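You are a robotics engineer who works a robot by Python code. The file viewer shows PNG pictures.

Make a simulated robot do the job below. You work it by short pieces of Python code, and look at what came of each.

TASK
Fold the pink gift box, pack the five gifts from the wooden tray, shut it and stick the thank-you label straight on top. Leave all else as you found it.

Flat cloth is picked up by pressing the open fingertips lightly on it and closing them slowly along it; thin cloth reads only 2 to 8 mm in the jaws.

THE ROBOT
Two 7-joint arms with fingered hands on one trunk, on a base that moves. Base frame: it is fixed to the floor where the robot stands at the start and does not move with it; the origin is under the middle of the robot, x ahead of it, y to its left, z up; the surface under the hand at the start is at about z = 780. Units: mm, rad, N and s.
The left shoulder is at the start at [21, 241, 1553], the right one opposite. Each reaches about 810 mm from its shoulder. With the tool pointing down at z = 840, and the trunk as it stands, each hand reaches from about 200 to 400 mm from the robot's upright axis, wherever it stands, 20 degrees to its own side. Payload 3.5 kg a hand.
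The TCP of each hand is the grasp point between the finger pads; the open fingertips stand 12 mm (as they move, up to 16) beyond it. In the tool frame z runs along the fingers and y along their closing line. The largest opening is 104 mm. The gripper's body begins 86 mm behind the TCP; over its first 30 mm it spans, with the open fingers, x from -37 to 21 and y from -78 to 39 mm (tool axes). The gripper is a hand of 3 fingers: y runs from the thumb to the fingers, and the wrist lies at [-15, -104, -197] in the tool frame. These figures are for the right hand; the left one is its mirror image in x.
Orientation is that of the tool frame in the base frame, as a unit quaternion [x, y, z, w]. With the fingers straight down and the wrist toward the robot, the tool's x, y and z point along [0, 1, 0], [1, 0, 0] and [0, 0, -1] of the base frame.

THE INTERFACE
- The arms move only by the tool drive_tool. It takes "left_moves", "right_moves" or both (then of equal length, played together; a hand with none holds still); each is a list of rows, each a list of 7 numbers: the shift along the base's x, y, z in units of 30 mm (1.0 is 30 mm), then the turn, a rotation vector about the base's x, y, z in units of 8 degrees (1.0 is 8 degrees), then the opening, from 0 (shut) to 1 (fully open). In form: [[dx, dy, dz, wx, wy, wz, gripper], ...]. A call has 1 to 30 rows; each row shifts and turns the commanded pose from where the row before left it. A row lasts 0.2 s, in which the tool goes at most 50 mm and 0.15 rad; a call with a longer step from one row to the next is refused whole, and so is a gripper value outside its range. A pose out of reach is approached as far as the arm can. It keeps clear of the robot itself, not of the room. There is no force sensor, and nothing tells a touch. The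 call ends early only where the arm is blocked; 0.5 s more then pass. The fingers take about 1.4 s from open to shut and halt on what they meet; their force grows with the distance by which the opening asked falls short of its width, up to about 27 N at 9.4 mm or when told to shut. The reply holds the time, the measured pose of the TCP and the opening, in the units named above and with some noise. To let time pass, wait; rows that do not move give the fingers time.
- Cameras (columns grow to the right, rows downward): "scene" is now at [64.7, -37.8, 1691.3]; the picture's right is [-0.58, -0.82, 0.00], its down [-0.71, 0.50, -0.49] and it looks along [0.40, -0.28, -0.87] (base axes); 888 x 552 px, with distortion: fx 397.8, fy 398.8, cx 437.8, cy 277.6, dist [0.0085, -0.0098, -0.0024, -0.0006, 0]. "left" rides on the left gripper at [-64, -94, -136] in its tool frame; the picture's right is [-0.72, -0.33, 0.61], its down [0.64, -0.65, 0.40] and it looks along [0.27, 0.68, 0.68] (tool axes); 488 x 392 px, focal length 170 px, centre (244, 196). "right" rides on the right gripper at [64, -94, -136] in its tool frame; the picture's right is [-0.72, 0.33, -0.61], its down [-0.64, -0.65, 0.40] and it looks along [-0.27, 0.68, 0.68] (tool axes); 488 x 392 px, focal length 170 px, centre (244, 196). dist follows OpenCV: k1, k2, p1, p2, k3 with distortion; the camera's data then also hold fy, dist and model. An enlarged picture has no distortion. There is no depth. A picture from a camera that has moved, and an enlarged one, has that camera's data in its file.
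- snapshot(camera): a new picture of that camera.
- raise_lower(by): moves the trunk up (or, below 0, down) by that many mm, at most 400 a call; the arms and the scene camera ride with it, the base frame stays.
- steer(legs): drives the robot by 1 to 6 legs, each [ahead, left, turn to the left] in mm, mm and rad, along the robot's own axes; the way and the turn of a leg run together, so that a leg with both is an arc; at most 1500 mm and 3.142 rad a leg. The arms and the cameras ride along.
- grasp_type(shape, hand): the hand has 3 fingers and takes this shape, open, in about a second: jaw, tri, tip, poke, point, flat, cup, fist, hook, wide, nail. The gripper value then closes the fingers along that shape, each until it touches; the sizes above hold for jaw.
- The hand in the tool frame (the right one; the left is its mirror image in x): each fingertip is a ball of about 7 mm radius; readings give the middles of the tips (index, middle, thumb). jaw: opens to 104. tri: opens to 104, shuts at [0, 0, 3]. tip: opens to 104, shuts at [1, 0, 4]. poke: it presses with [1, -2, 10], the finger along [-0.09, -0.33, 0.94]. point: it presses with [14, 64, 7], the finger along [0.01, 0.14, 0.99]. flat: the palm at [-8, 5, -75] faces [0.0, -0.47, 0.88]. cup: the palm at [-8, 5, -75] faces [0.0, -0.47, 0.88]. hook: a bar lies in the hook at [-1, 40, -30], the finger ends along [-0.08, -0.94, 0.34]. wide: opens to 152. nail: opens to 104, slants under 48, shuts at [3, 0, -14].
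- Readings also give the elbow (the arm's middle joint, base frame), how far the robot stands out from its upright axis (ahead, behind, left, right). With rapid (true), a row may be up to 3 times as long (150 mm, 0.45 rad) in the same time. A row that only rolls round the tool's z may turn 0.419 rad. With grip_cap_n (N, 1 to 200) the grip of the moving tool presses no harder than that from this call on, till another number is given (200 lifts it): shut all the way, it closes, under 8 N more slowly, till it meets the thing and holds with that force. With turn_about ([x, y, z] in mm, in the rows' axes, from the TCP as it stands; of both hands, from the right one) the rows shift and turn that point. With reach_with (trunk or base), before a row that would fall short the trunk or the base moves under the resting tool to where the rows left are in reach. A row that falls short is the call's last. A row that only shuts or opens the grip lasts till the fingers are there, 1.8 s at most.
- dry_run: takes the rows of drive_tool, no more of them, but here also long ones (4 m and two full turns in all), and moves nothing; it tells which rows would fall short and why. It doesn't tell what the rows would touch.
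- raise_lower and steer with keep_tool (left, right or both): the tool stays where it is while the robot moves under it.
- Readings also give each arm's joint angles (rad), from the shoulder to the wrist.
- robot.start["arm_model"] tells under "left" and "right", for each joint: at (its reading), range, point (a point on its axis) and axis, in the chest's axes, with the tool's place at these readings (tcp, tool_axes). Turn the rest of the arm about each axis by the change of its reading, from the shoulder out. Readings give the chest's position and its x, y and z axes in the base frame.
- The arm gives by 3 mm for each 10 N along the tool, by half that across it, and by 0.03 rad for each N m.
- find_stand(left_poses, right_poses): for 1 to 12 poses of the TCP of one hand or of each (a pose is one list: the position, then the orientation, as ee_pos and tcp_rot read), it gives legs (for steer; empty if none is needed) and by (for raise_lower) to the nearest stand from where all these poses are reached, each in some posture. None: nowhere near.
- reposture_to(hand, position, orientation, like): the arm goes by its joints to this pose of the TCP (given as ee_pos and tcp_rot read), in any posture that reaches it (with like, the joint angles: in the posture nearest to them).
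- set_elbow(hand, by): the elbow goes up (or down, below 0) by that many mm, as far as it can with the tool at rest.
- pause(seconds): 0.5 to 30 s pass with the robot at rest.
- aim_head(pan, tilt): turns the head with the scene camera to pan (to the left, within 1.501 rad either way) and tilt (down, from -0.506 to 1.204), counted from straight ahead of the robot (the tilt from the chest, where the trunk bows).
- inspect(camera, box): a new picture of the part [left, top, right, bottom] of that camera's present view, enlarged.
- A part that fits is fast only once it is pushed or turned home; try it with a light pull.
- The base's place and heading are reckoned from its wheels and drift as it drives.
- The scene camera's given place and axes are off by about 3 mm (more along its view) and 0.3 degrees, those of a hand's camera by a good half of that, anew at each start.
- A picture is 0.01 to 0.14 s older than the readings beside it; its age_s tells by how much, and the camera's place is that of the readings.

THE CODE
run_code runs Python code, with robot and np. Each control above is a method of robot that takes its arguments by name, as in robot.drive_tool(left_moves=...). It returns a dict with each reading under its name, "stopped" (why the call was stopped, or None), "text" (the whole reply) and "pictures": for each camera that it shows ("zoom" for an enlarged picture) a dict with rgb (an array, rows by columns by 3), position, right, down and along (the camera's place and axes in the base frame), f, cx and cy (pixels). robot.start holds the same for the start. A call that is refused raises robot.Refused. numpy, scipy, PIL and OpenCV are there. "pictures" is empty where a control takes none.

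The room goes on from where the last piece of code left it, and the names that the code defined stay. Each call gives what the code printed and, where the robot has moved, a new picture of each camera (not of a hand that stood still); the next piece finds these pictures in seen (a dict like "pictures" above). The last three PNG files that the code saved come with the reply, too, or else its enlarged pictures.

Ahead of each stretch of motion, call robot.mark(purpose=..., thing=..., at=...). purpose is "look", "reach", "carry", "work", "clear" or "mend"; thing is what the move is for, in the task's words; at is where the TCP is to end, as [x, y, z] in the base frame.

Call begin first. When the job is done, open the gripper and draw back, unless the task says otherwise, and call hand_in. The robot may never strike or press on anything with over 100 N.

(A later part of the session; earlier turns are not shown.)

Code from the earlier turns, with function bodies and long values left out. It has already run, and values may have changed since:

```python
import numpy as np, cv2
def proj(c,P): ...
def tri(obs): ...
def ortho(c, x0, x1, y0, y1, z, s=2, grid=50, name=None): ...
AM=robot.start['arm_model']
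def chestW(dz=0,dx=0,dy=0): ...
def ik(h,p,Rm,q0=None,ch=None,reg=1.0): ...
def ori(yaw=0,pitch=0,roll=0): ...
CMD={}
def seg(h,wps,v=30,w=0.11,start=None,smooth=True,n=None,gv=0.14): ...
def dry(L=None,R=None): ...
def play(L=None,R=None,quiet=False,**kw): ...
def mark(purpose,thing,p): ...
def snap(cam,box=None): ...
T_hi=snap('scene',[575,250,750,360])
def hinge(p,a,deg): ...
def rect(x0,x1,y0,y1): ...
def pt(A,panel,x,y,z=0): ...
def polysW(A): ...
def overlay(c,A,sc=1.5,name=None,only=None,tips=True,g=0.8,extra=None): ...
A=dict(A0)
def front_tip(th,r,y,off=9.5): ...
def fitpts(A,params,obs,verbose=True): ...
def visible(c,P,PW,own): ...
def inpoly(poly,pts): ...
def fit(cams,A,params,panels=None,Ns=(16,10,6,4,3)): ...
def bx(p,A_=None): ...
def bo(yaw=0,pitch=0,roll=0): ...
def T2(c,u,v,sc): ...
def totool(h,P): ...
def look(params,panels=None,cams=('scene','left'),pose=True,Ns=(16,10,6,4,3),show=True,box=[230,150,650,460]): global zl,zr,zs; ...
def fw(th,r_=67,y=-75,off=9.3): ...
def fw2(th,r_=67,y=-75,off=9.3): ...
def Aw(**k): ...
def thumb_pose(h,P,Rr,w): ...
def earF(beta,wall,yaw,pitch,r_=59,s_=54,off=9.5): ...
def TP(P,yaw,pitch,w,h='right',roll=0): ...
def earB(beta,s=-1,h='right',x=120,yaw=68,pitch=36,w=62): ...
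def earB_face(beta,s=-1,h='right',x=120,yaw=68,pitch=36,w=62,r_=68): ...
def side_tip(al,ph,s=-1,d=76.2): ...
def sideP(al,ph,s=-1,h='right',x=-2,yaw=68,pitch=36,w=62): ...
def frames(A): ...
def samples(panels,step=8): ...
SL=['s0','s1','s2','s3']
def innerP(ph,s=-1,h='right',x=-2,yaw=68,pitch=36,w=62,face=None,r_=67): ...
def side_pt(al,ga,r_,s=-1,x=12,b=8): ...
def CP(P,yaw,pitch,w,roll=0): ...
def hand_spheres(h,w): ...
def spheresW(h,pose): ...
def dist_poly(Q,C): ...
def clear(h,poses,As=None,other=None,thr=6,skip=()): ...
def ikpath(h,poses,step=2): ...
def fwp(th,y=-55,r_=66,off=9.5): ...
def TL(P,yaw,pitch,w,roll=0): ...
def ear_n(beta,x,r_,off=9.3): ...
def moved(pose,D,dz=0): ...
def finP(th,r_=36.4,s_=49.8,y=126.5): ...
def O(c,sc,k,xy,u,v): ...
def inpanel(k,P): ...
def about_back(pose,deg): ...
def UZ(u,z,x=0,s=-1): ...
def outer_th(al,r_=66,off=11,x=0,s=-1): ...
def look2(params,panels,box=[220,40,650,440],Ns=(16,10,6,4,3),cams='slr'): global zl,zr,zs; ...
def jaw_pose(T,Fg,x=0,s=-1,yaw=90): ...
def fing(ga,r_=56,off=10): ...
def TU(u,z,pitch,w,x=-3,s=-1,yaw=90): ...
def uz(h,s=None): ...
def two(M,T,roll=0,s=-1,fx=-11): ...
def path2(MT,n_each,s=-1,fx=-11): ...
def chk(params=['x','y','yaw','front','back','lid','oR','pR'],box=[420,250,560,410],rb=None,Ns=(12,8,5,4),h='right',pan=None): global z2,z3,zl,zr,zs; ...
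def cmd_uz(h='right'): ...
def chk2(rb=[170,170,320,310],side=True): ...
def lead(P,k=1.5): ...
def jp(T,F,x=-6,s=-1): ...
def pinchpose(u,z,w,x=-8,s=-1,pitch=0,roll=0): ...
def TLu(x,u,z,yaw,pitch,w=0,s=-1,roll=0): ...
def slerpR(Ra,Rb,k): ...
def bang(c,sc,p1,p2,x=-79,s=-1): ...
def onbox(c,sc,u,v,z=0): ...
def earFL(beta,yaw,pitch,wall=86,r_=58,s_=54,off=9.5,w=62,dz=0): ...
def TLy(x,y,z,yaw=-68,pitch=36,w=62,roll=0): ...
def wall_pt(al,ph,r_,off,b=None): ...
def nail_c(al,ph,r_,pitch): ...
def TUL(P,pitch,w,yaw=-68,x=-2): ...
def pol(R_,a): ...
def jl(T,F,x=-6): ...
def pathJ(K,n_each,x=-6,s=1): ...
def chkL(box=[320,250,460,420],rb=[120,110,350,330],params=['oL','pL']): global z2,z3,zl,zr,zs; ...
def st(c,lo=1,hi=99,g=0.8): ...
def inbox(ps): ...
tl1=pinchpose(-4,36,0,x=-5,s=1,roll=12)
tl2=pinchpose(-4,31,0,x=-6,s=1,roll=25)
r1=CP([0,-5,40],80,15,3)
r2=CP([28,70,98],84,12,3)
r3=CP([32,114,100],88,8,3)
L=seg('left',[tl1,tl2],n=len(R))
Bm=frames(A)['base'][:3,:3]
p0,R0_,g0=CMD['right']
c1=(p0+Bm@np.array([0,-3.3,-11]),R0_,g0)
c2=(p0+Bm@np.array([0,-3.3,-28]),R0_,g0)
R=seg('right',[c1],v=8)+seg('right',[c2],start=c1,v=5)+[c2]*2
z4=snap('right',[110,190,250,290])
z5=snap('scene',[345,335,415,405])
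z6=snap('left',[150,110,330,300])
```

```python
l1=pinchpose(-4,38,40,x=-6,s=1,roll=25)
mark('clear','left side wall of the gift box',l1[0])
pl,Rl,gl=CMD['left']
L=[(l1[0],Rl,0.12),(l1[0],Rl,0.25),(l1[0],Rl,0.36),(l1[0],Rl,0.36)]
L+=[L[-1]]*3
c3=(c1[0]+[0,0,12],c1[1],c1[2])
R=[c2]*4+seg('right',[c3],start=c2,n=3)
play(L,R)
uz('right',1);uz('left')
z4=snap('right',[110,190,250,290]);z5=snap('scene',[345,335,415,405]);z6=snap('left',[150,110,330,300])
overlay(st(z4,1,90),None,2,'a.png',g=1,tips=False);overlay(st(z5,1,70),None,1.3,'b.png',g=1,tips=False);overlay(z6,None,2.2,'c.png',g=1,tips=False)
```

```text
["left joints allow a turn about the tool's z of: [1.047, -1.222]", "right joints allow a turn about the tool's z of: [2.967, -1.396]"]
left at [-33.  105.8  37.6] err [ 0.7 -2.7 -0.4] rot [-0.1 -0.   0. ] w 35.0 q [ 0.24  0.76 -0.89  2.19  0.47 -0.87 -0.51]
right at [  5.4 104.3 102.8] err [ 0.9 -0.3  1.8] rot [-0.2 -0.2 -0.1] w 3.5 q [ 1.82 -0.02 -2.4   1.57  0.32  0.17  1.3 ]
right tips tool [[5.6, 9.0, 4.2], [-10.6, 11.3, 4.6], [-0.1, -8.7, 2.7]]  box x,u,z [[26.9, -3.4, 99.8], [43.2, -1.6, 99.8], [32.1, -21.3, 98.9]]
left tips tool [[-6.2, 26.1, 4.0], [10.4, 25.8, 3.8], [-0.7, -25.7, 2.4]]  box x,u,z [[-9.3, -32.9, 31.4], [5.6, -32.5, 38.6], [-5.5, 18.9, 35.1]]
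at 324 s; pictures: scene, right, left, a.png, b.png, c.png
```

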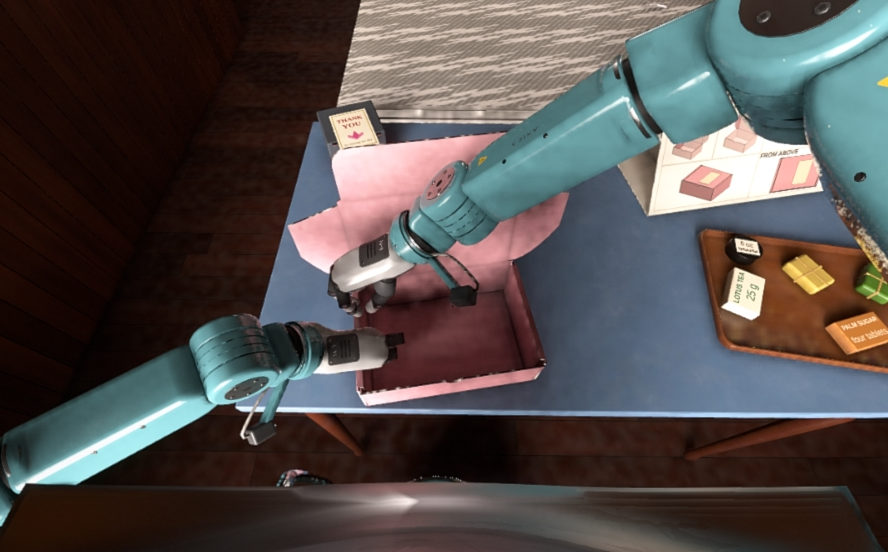

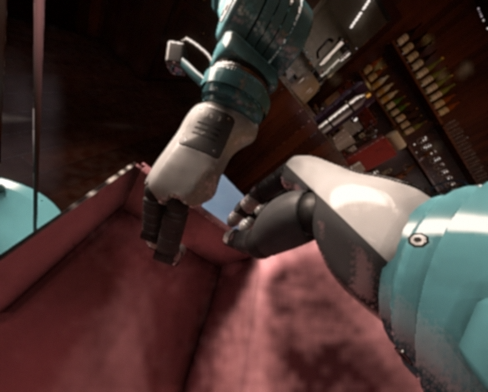

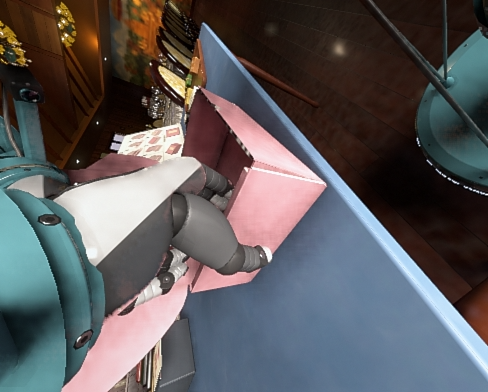

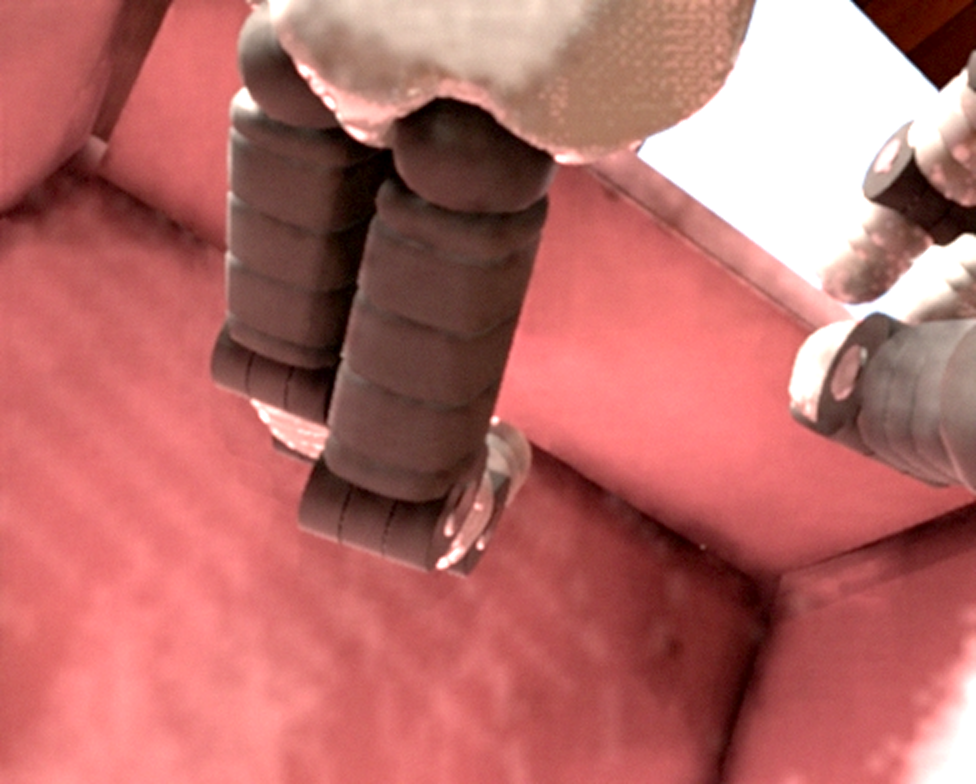

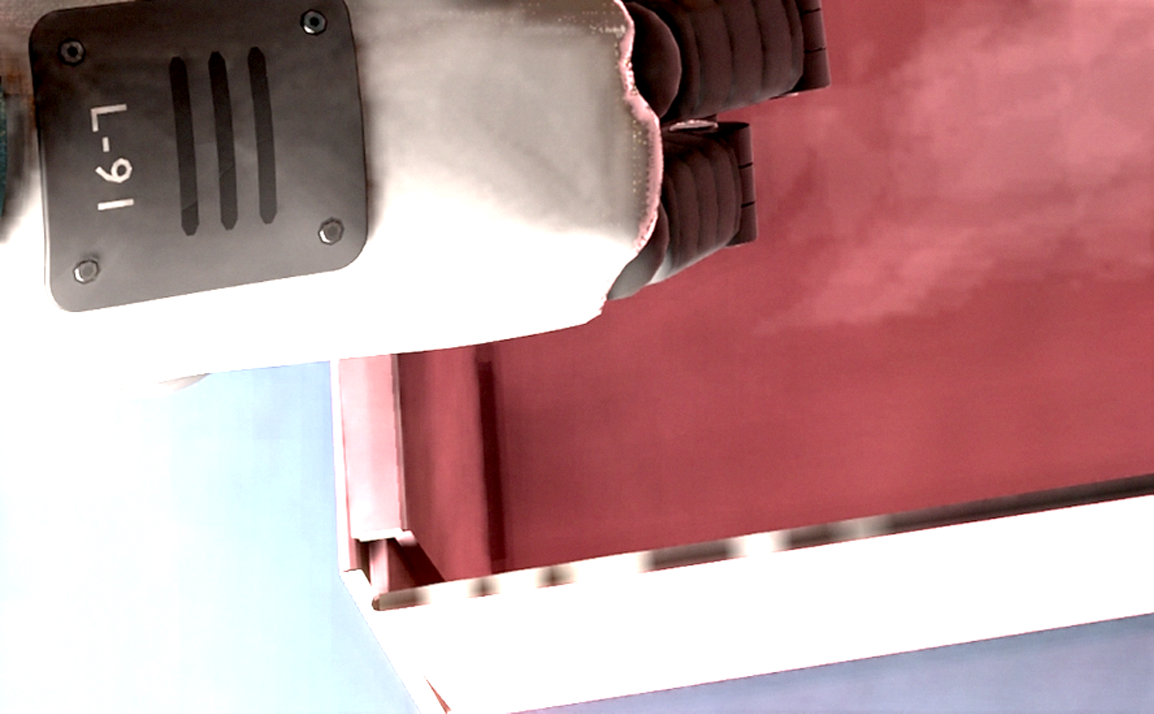

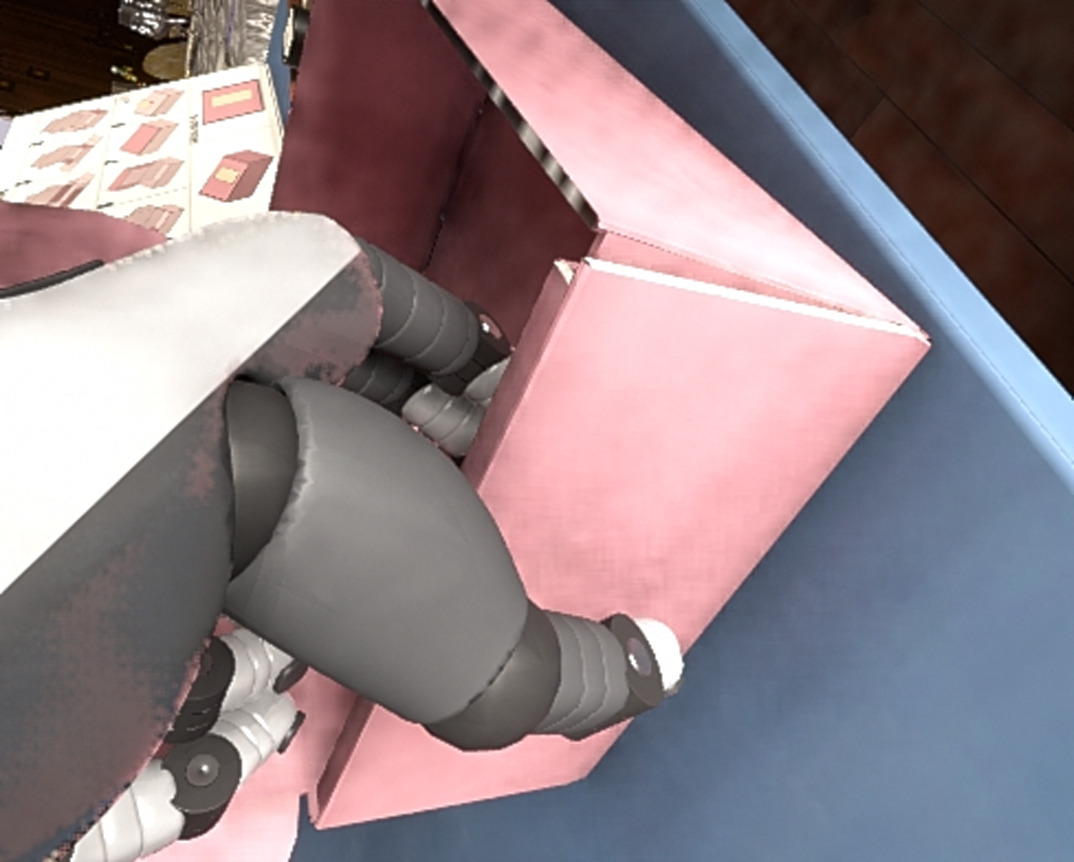

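```python
zs=snap('scene',[220,40,650,440]);zl=snap('left');zr=snap('right')
fit([zs,zl,zr],A,['x','y','yaw','front','back','lid'],['base','front','back','lid','tuck','dL','dR','oR','oL']+SL,Ns=(12,8,5,4))
z4=snap('left',[195,115,255,185]);z5=snap('scene',[480,255,560,390]);T_lo=snap('scene',[680,210,888,390])
overlay(st(z4,1,80),None,2,'a.png',g=1,tips=False);overlay(st(z5,1,70),None,1.5,'b.png',g=1,tips=False);overlay(T_lo,None,1.5,'c.png',g=0.8,tips=False)
```

```text
{'x': -8.9, 'y': -5.9, 'yaw': 8.4, 'front': 85.8, 'back': 82.0, 'lid': 1.7} n [316, 295, 47] rms 0.55
at 324 s; pictures: a.png, b.png, c.png
```

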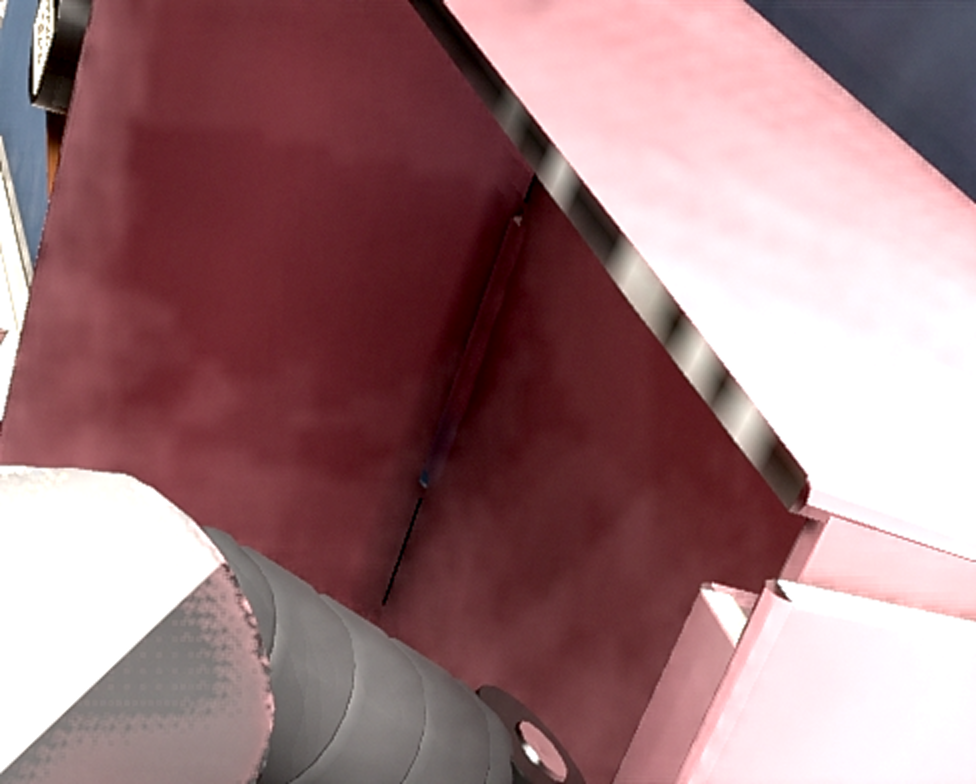

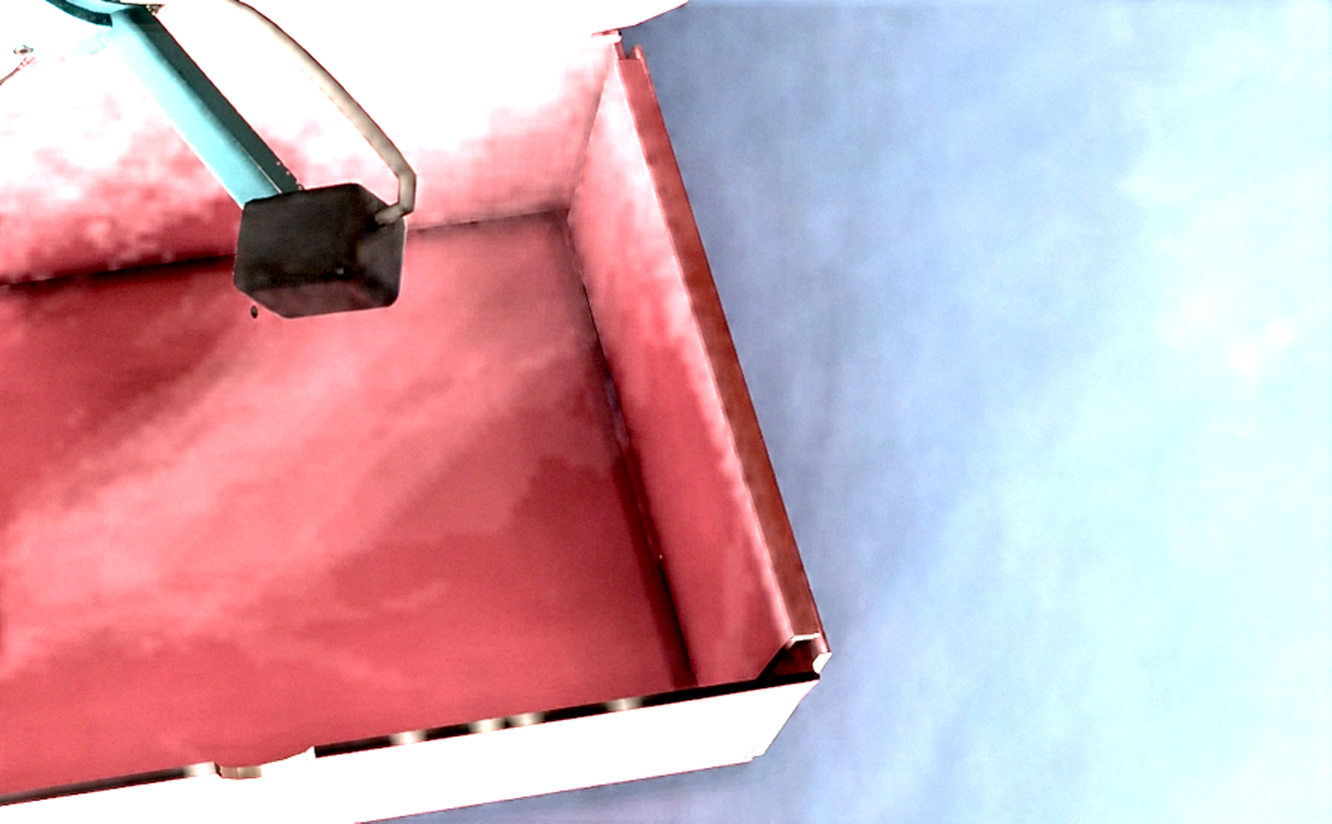

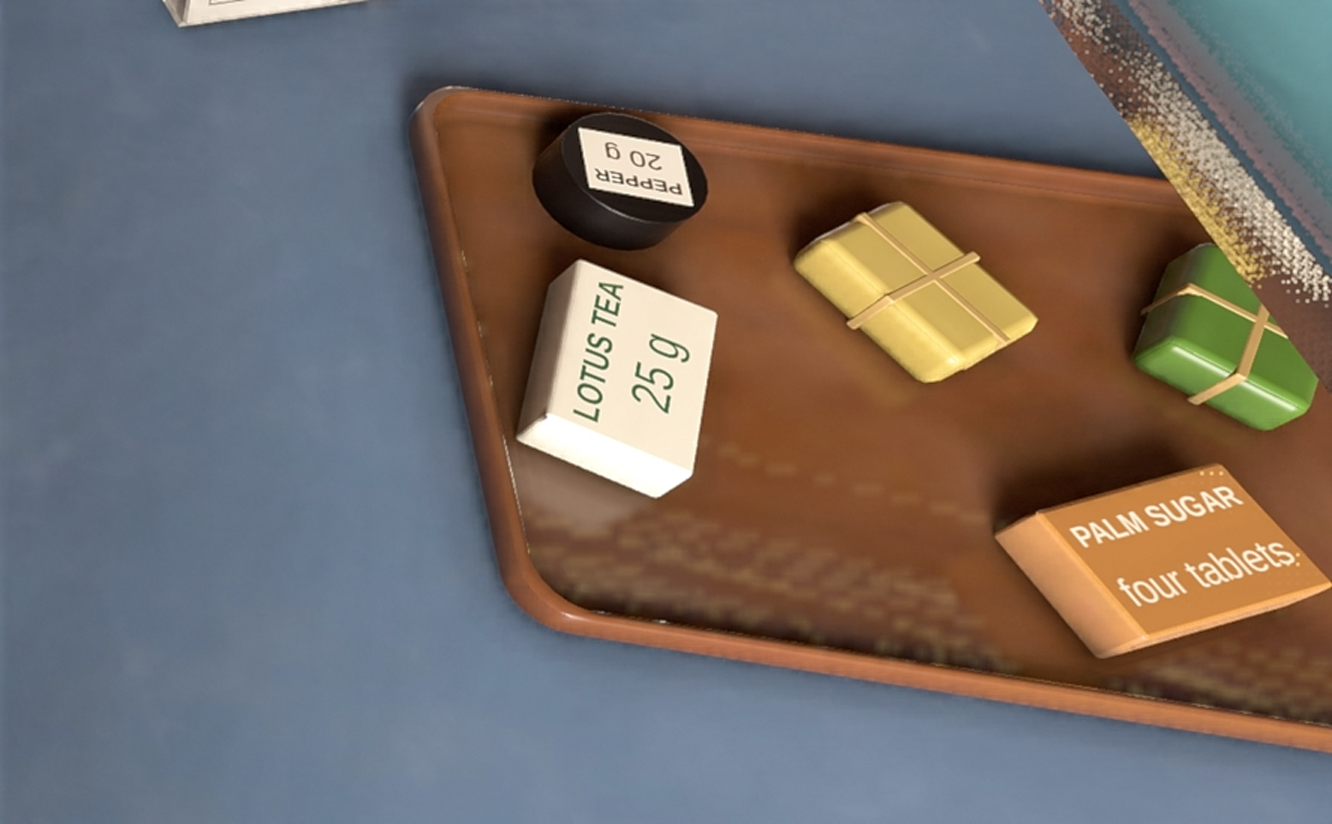

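```python
def zoom_on(cam,P,half=30):
    c=snap(cam);u,v=proj(c,np.array(P));asp=c['rgb'].shape[0]/c['rgb'].shape[1]
    return snap(cam,[u-half,v-half*asp,u+half,v+half*asp])
za=zoom_on('right',bx([40,120,0]),22);zb=zoom_on('left',bx([30,-120,0]),22);zc=zoom_on('left',bx([-76,125,80]),20)
def lines(s):
    return [[bx([x0,s*119.5,z]),bx([x1,s*119.5,z])] for z in (0,5) for x0,x1 in ((20,27),(59,66))]
overlay(st(za,1,80),None,2,'a.png',g=1,tips=False,extra=lines(1));overlay(st(zb,1,80),None,2,'b.png',g=1,tips=False,extra=lines(-1));overlay(zc,None,2,'c.png',g=1.2,tips=False)
print(za['position'],zb['position'])
```

```text
[-48.71 -15.67 226.32] [-159.45  183.85  131.77]
at 324 s; pictures: a.png, b.png, c.png
```

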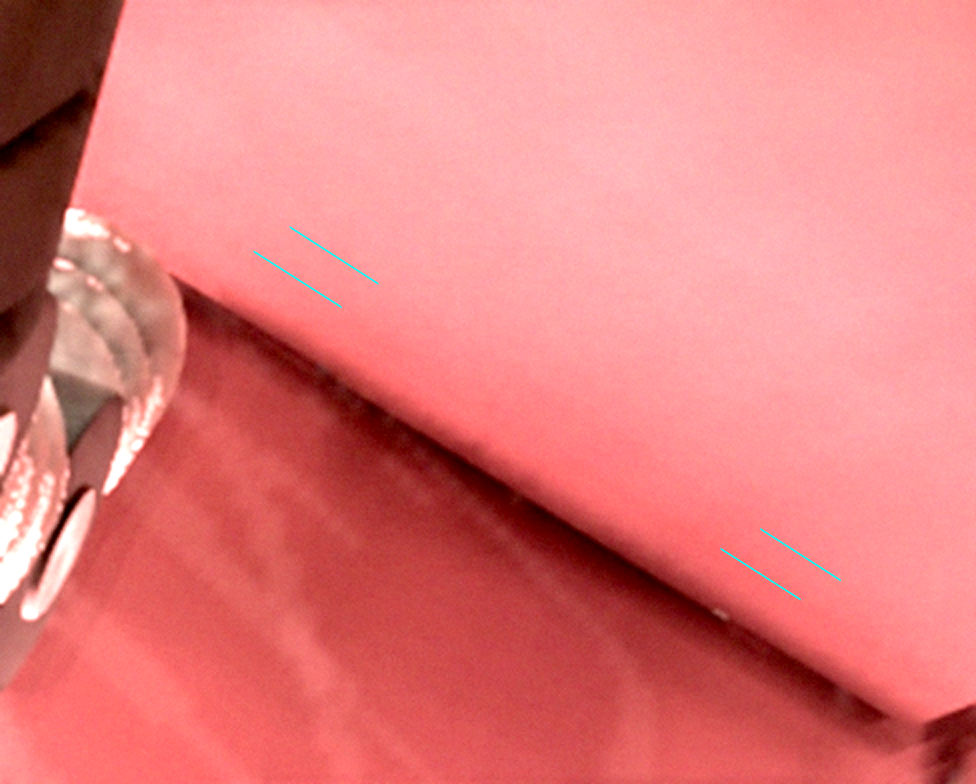

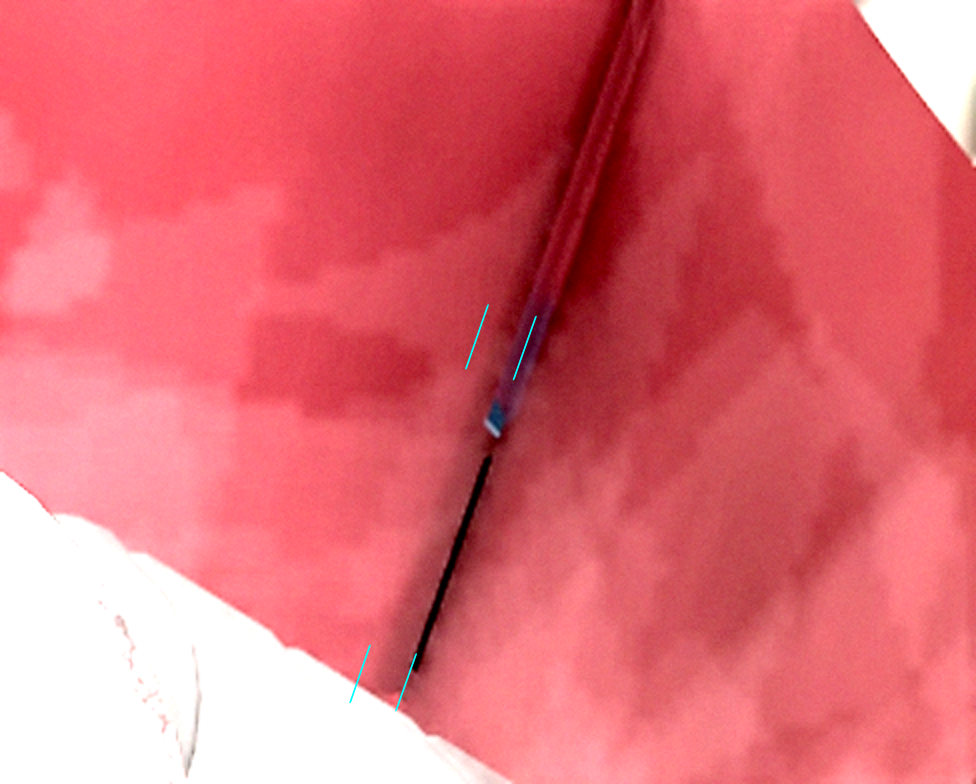

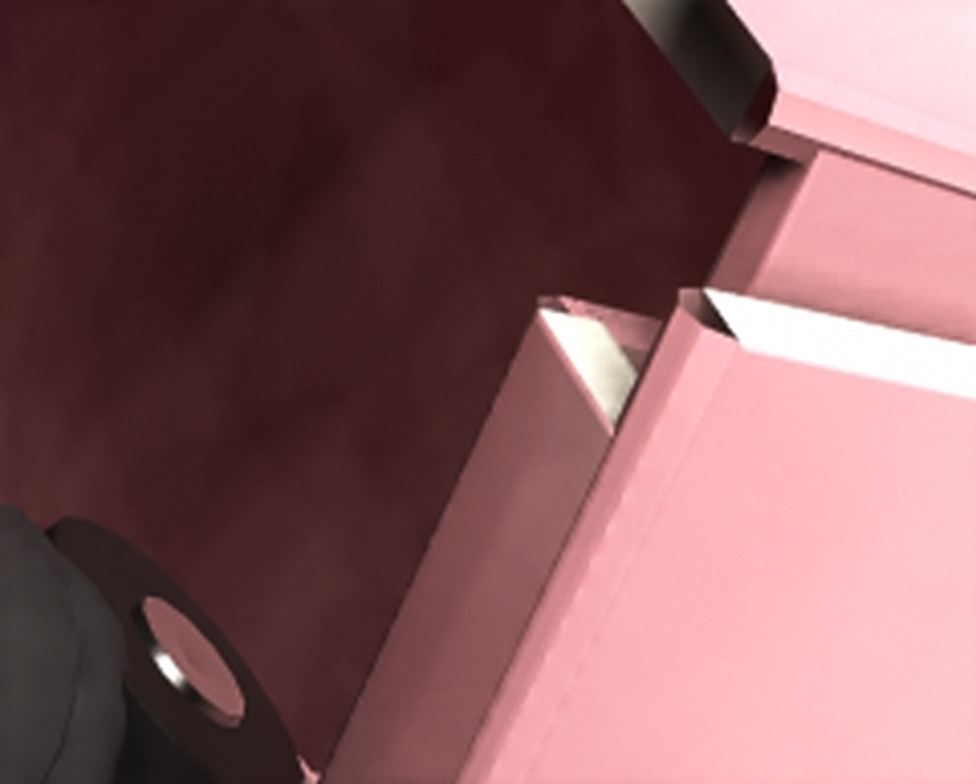

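```python
print(T_hi['position'],T_lo['position'])
overlay(T_hi,None,1.5,'a.png',g=0.8,tips=False)
```

```text
[-370.59   14.66  915.3 ] [-257.04    1.85  601.64]
at 324 s; pictures: a.png
```

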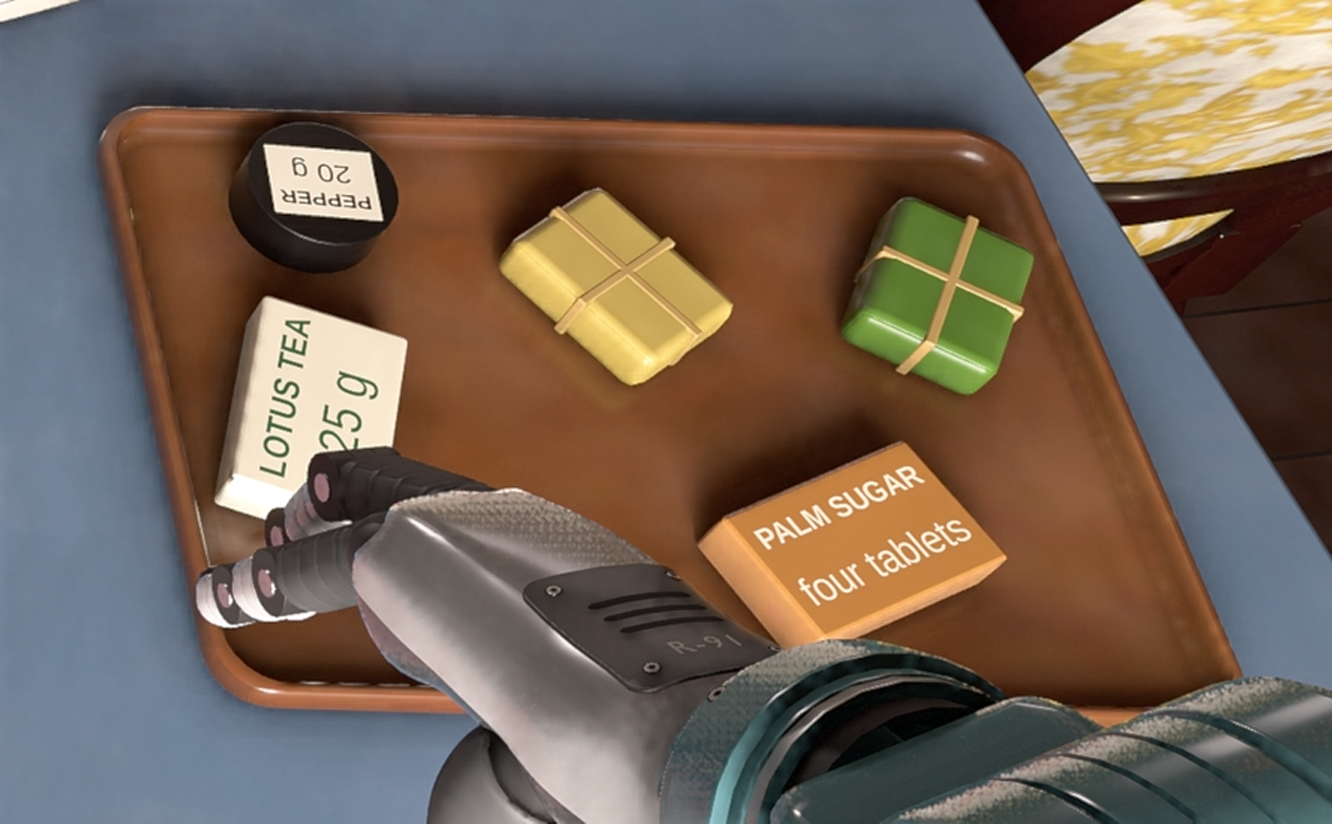

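```python
def P15(u,v,sc=1.5): return ((u+.5)/sc-.5,(v+.5)/sc-.5)
pairs={'lot1':((581,260),(267,296)),'lot2':((717,313),(407,340)),'lot4':((547,413),(229,478)),'lotb1':((549,284),(245,323)),'lotb4':((517,437),(215,501)),
'pal1':((1038,512),(722,517)),'pal2':((1222,463),(902,441)),'pal4':((1147,647),(827,640)),'palb1':((996,537),(698,545)),
'pep1':((578,127),(263,144)),'pep2':((681,146),(371,153)),'pep3':((693,207),(384,221)),'pep4':((588,188),(273,215)),'yel':((931,274),(628,269)),'yelb':((851,328),(560,332)),'gre':((1260,320),(952,278)),'greb':((1193,401),(902,373))}
for k,(a,b) in pairs.items():
    p,e=tri([(T_lo,*P15(*a)),(T_hi,*P15(*b))]);print(k,p.round(1),e)
ortho(T_hi,-60,260,-900,-400,35,s=2.6,name='a.png');ortho(T_lo,-60,260,-900,-400,35,s=2.6,name='b.png')
```

```text
lot1 [ 121.1 -515.3   24.3] [array([ 0.1, -0. ]), array([0.1, 0. ])]
lot2 [  97.1 -557.1   24.4] [array([0.3, 0.4]), array([-0.1, -0.4])]
lot4 [  50.  -470.8   31.6] [array([0.5, 1.1]), array([-0.4, -1.1])]
lotb1 [ 120.  -512.5    8.6] [array([0.2, 0.2]), array([ 0. , -0.2])]
lotb4 [  53.5 -476.1    7.1] [array([0.3, 0.6]), array([-0.1, -0.6])]
pal1 [  15.1 -633.7   25.3] [array([0.1, 0. ]), array([ 0.1, -0. ])]
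pal2 [  33.1 -706.4   27.9] [array([0.1, 0. ]), array([ 0.1, -0. ])]
pal4 [ -31.6 -650.8   19.7] [array([-0.3, -1.8]), array([0.7, 1.9])]
palb1 [  14.3 -634.5    6.1] [array([ 0.1, -0.1]), array([0.2, 0.1])]
pep1 [ 183.5 -537.8   25.8] [array([0.2, 0.2]), array([-0. , -0.2])]
pep2 [ 174.8 -576.    24.8] [array([0.3, 0.3]), array([-0.1, -0.3])]
pep3 [ 146.6 -570.    23. ] [array([0.2, 0.2]), array([ 0. , -0.1])]
pep4 [ 152.4 -528.7   27.2] [array([0.4, 0.5]), array([-0.2, -0.5])]
yel [ 116.1 -649.1   21.8] [array([0.5, 0.8]), array([-0.3, -0.8])]
yelb [ 103.6 -626.6    3.2] [array([0.1, 0.1]), array([ 0.1, -0.1])]
gre [  94.9 -760.1   24.1] [array([0.2, 0.2]), array([ 0.1, -0.1])]
greb [  70.3 -739.1    4.7] [array([0.5, 1. ]), array([-0.3, -1. ])]
at 324 s; pictures: a.png, b.png
```

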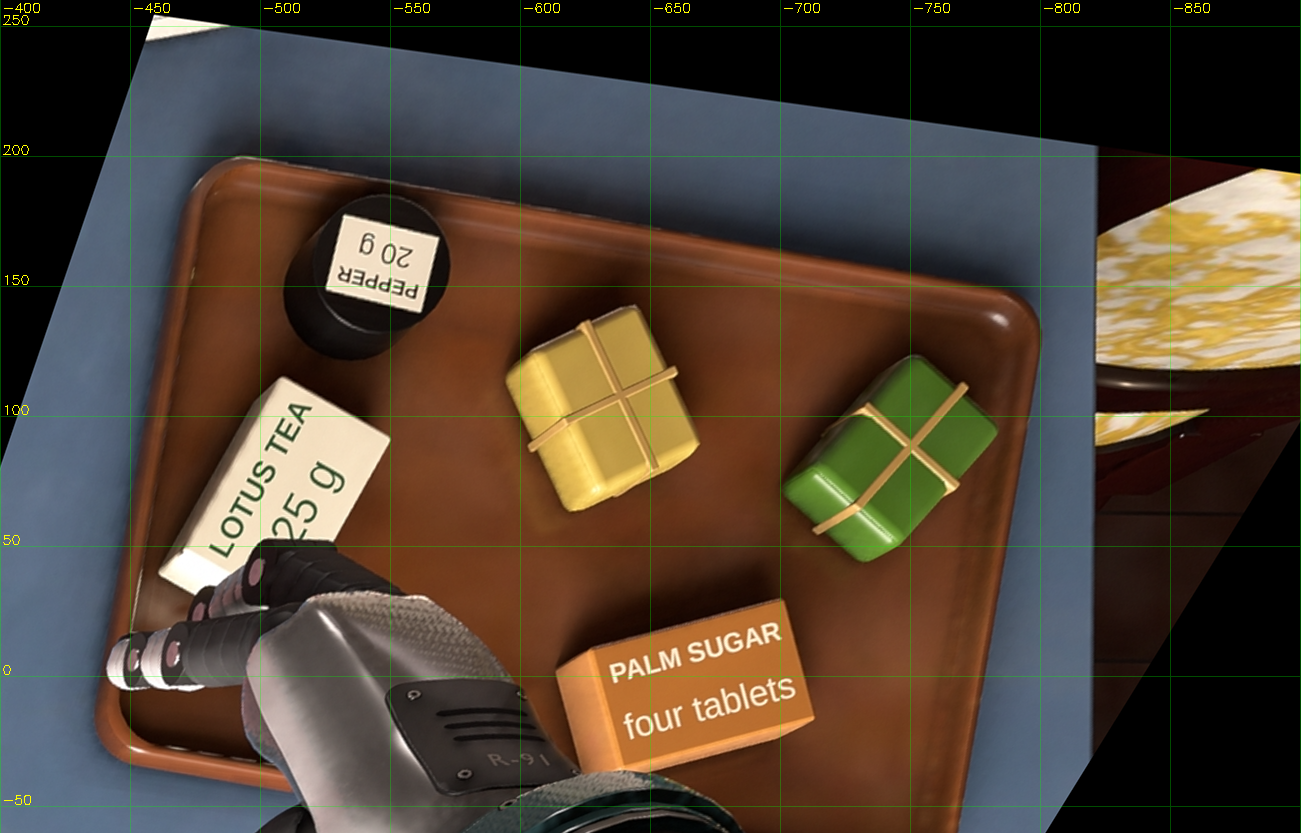

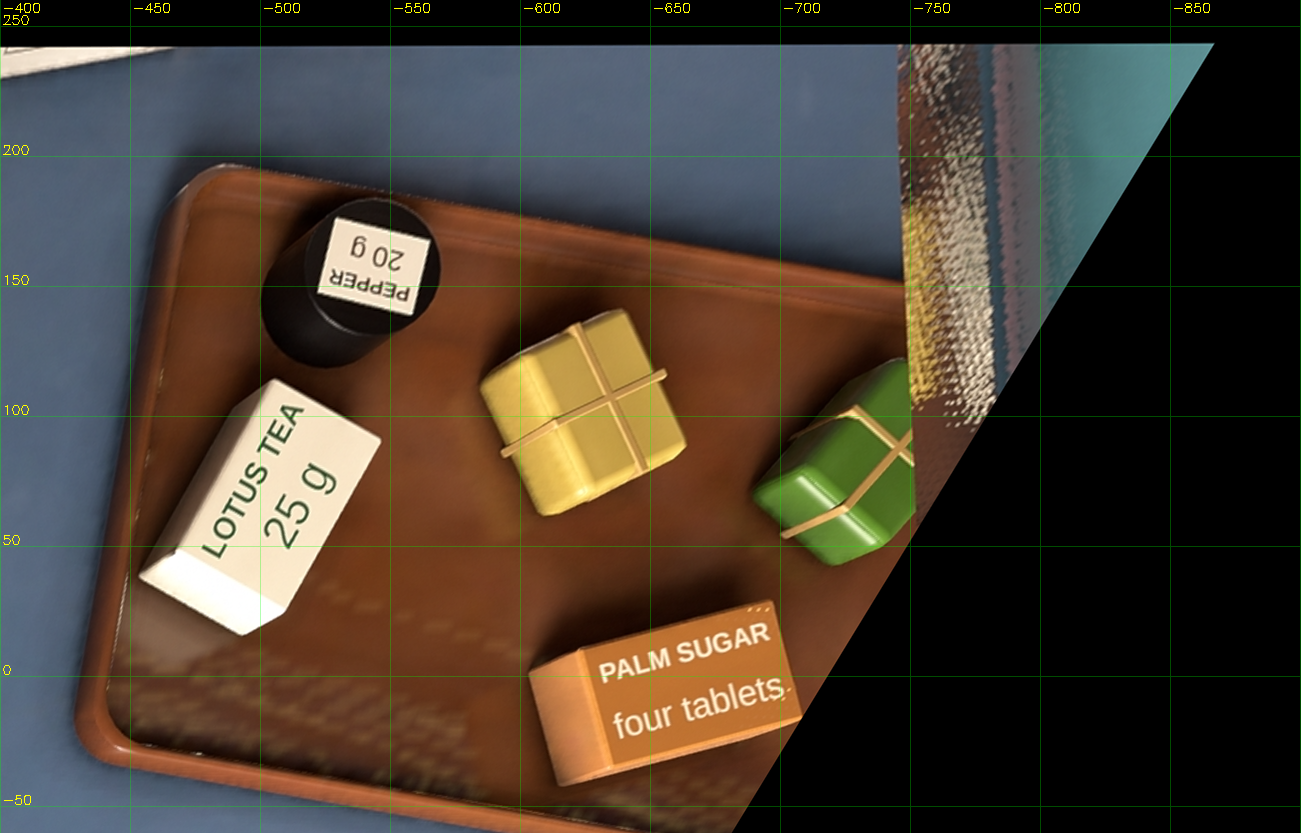

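```python
for u,v,z in [(793,637,83),(818,634,81),(829,655,80),(619,59,83),(641,58,81),(706,345,83),(735,340,81)]:
    P,d=onbox(z5,1.5,u,v,z);print((u,v),P.round(1),'u',round(-P[1]-128,1),d.round(2))
ch=chestW();print(ch[0],ch[1].round(2));print(np.array(AM['right']['range']).round(2).tolist())
GF={'pepper':([165,-553,17],80),'lotus':([76,-516,17],-30),'palm':([0,-677,17],-76),'palm2':([0,-677,17],104),'yellow':([116,-648,17],22),'green':([95,-760,17],-38)}
PL={'pepper':([-20,0,15],90),'lotus':([-15,68,15],0),'palm':([-15,-68,15],0),'yellow':([54,47,15],90),'green':([54,-47,15],90)}
for off in (120,170):
    c2_=(ch[0]+[0,-off,0],ch[1]);print('off',off)
    for k,(p,y) in GF.items():
        q,e,pts=ik('right',p,ori(y),q0=[0.6,-0.6,-1,1.6,0,0,0],ch=c2_);print(' ',k,round(e,1),q.round(2),'elbow',pts[3].round(),'sw',np.linalg.norm(pts[5]-pts[1]).round())
    for k,(p,y) in PL.items():
        q,e,pts=ik('right',bx(p),bo(y),q0=[1,0,-1.5,1.6,0,0,0],ch=c2_);print('  box',k,round(e,1),q.round(2),'elbow',pts[3].round(),'sw',np.linalg.norm(pts[5]-pts[1]).round())
```

```text
(793, 637) [ -76.7 -123.6   83. ] u -4.4 [ 0.32 -0.32 -1.  ]
(818, 634) [ -76.2 -130.    81. ] u 2.0 [ 0.32 -0.33 -1.  ]
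(829, 655) [ -81.  -131.3   80. ] u 3.3 [ 0.31 -0.34 -1.  ]
(619, 59) [  79.5 -122.8   83. ] u -5.2 [ 0.62 -0.32 -1.  ]
(641, 58) [  80.3 -129.2   81. ] u 1.2 [ 0.62 -0.33 -1.  ]
(706, 345) [  -3.3 -123.4   83. ] u -4.6 [ 0.46 -0.32 -1.  ]
(735, 340) [  -2.1 -131.3   81. ] u 3.3 [ 0.47 -0.34 -1.  ]
[-344.79    1.82  462.1 ] [[ 0.99  0.    0.1 ]
 [-0.    1.   -0.  ]
 [-0.1   0.    1.  ]]
[[-1.15, 2.97], [-0.4, 2.57], [-2.57, 2.57], [0.03, 2.51], [-2.86, 2.86], [-2.01, 2.01], [-3.0, 3.0]]
off 120
  pepper 26.9 [ 1.12  0.57 -0.8   0.2   1.66 -1.34 -2.02] elbow [ -89. -504.  339.] sw 583.0
  lotus 0.1 [ 0.11  0.23  0.19  1.79 -0.01 -1.24  0.4 ] elbow [-294. -433.  168.] sw 408.0
  palm 0.0 [ 0.23  0.13  0.62  1.65 -0.38 -1.33  0.69] elbow [-263. -416.  169.] sw 437.0
  palm2 15.4 [ 1.    0.83 -0.94  0.2  -1.42  1.67  0.53] elbow [-143. -567.  337.] sw 583.0
  yellow 0.0 [ 0.5   0.76 -0.    0.89  1.23 -1.05 -1.01] elbow [-214. -566.  269.] sw 548.0
  green 0.0 [ 0.4   0.81 -0.    0.98  0.58 -0.82  0.33] elbow [-238. -578.  270.] sw 539.0
  box pepper 0.0 [ 0.99  0.12 -1.53  1.41  1.23 -0.84 -0.55] elbow [ -89. -368.  271.] sw 480.0
  box lotus 0.0 [ 0.36 -0.36 -1.14  1.29 -0.46 -1.38  1.04] elbow [-243. -229.  199.] sw 498.0
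  box palm 0.0 [ 0.22 -0.01 -0.95  1.77 -0.37 -1.4   0.8 ] elbow [-272. -332.  163.] sw 412.0
  box yellow 0.0 [ 0.91 -0.24 -1.13  0.8   1.16 -1.01 -0.97] elbow [-109. -261.  272.] sw 557.0
  box green 0.0 [ 0.93  0.08 -1.23  1.12  1.31 -1.02 -0.94] elbow [ -95. -356.  264.] sw 522.0
off 170
  pepper 11.8 [ 1.12  0.49 -0.7   0.2   1.54 -1.36 -1.96] elbow [ -80. -534.  335.] sw 583.0
  lotus 0.0 [ 0.14 -0.07  0.28  1.84 -0.22 -1.24  0.22] elbow [-285. -397.  160.] sw 397.0
  palm 0.0 [ 0.26 -0.07  0.66  1.76 -0.53 -1.32  0.63] elbow [-255. -406.  166.] sw 414.0
  palm2 56.8 [-1.13  2.19 -0.    1.31  0.03  0.87  0.44] elbow [-152. -655.  491.] sw 495.0
  yellow 0.0 [ 0.38  0.77 -0.08  1.15  1.2  -0.98 -0.77] elbow [-238. -617.  258.] sw 518.0
  green 0.0 [ 0.29  0.69  0.14  1.22  0.39 -0.96  0.42] elbow [-255. -603.  239.] sw 508.0
  box pepper 0.0 [ 0.94 -0.05 -1.46  1.23  1.18 -0.89 -0.58] elbow [ -99. -366.  263.] sw 508.0
  box lotus 15.3 [ 0.75 -0.38 -1.57  1.14  0.01 -1.37  1.46] elbow [-162. -270.  246.] sw 520.0
  box palm 0.0 [ 0.28 -0.14 -1.01  1.61 -0.41 -1.4   0.87] elbow [-259. -343.  172.] sw 445.0
  box yellow 9.5 [ 1.1  -0.38 -1.56  0.56  1.64 -0.78 -1.  ] elbow [ -99. -270.  314.] sw 573.0
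  box green 0.1 [ 0.97 -0.09 -1.26  0.93  1.32 -0.98 -0.96] elbow [ -92. -356.  275.] sw 545.0
at 324 s; pictures: none, as the robot has not moved
```

```python
h0=TP([30,30,104],89,5,3);h1=TP([0,-126.5,99],90,2,3);h2=TP([0,-126.7,92],90,2,3);h3=TP([0,-129,75],90,2,3)
R=seg('right',[h0,h1],v=32)+seg('right',[h2],start=h1,v=7)+seg('right',[h3],start=h2,v=5)+[h3]*3
clear('right',R[:9],thr=10);ikpath('right',R)
mark('work','top of the right inner wall',h3[0])
play(None,R);uz('right')
zb2=zoom_on('left',bx([30,-120,0]),22);z5=snap('scene',[480,255,560,390]);z6=zoom_on('right',bx([-30,-126,80]),70)
overlay(st(zb2,1,80),None,2,'a.png',g=1,tips=False,extra=lines(-1));overlay(st(z5,1,80),None,1.5,'b.png',g=1);overlay(z6,None,2,'c.png',g=0.8)
```

```text
clear right 9 {'oR': (6.4, 'thumb', 8), 'bR': (5.2, 'thumb', 8), 'iR': (4.3, 'thumb', 8)}
ik right max err 0.0 q end [ 1.85  0.55 -2.53  1.77 -0.27  0.36  1.39] elbow [ -61. -384.  484.]
["right joints allow a turn about the tool's z of: [0.349, -4.712]"]
left at [-35.  106.5  37.6] err [-1.3 -2.  -0.4] rot [-0.1 -0.   0. ] w 35.0 q [ 0.25  0.76 -0.9   2.18  0.47 -0.86 -0.5 ]
right at [   9.3 -125.9   89.1] err [ 0.6 -1.1 11.8] rot [-0.1 -0.4 -0. ] w 2.9 q [ 1.87  0.58 -2.5   1.79 -0.37  0.38  1.49]
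right tips tool [[5.6, 9.0, 4.2], [-10.8, 8.7, 4.0], [1.4, -8.0, 3.1]]  box x,u,z [[-5.2, -15.7, 85.1], [11.2, -15.4, 85.5], [-1.0, 1.3, 85.7]]
at 328 s; pictures: scene, right, a.png, b.png, c.png
```

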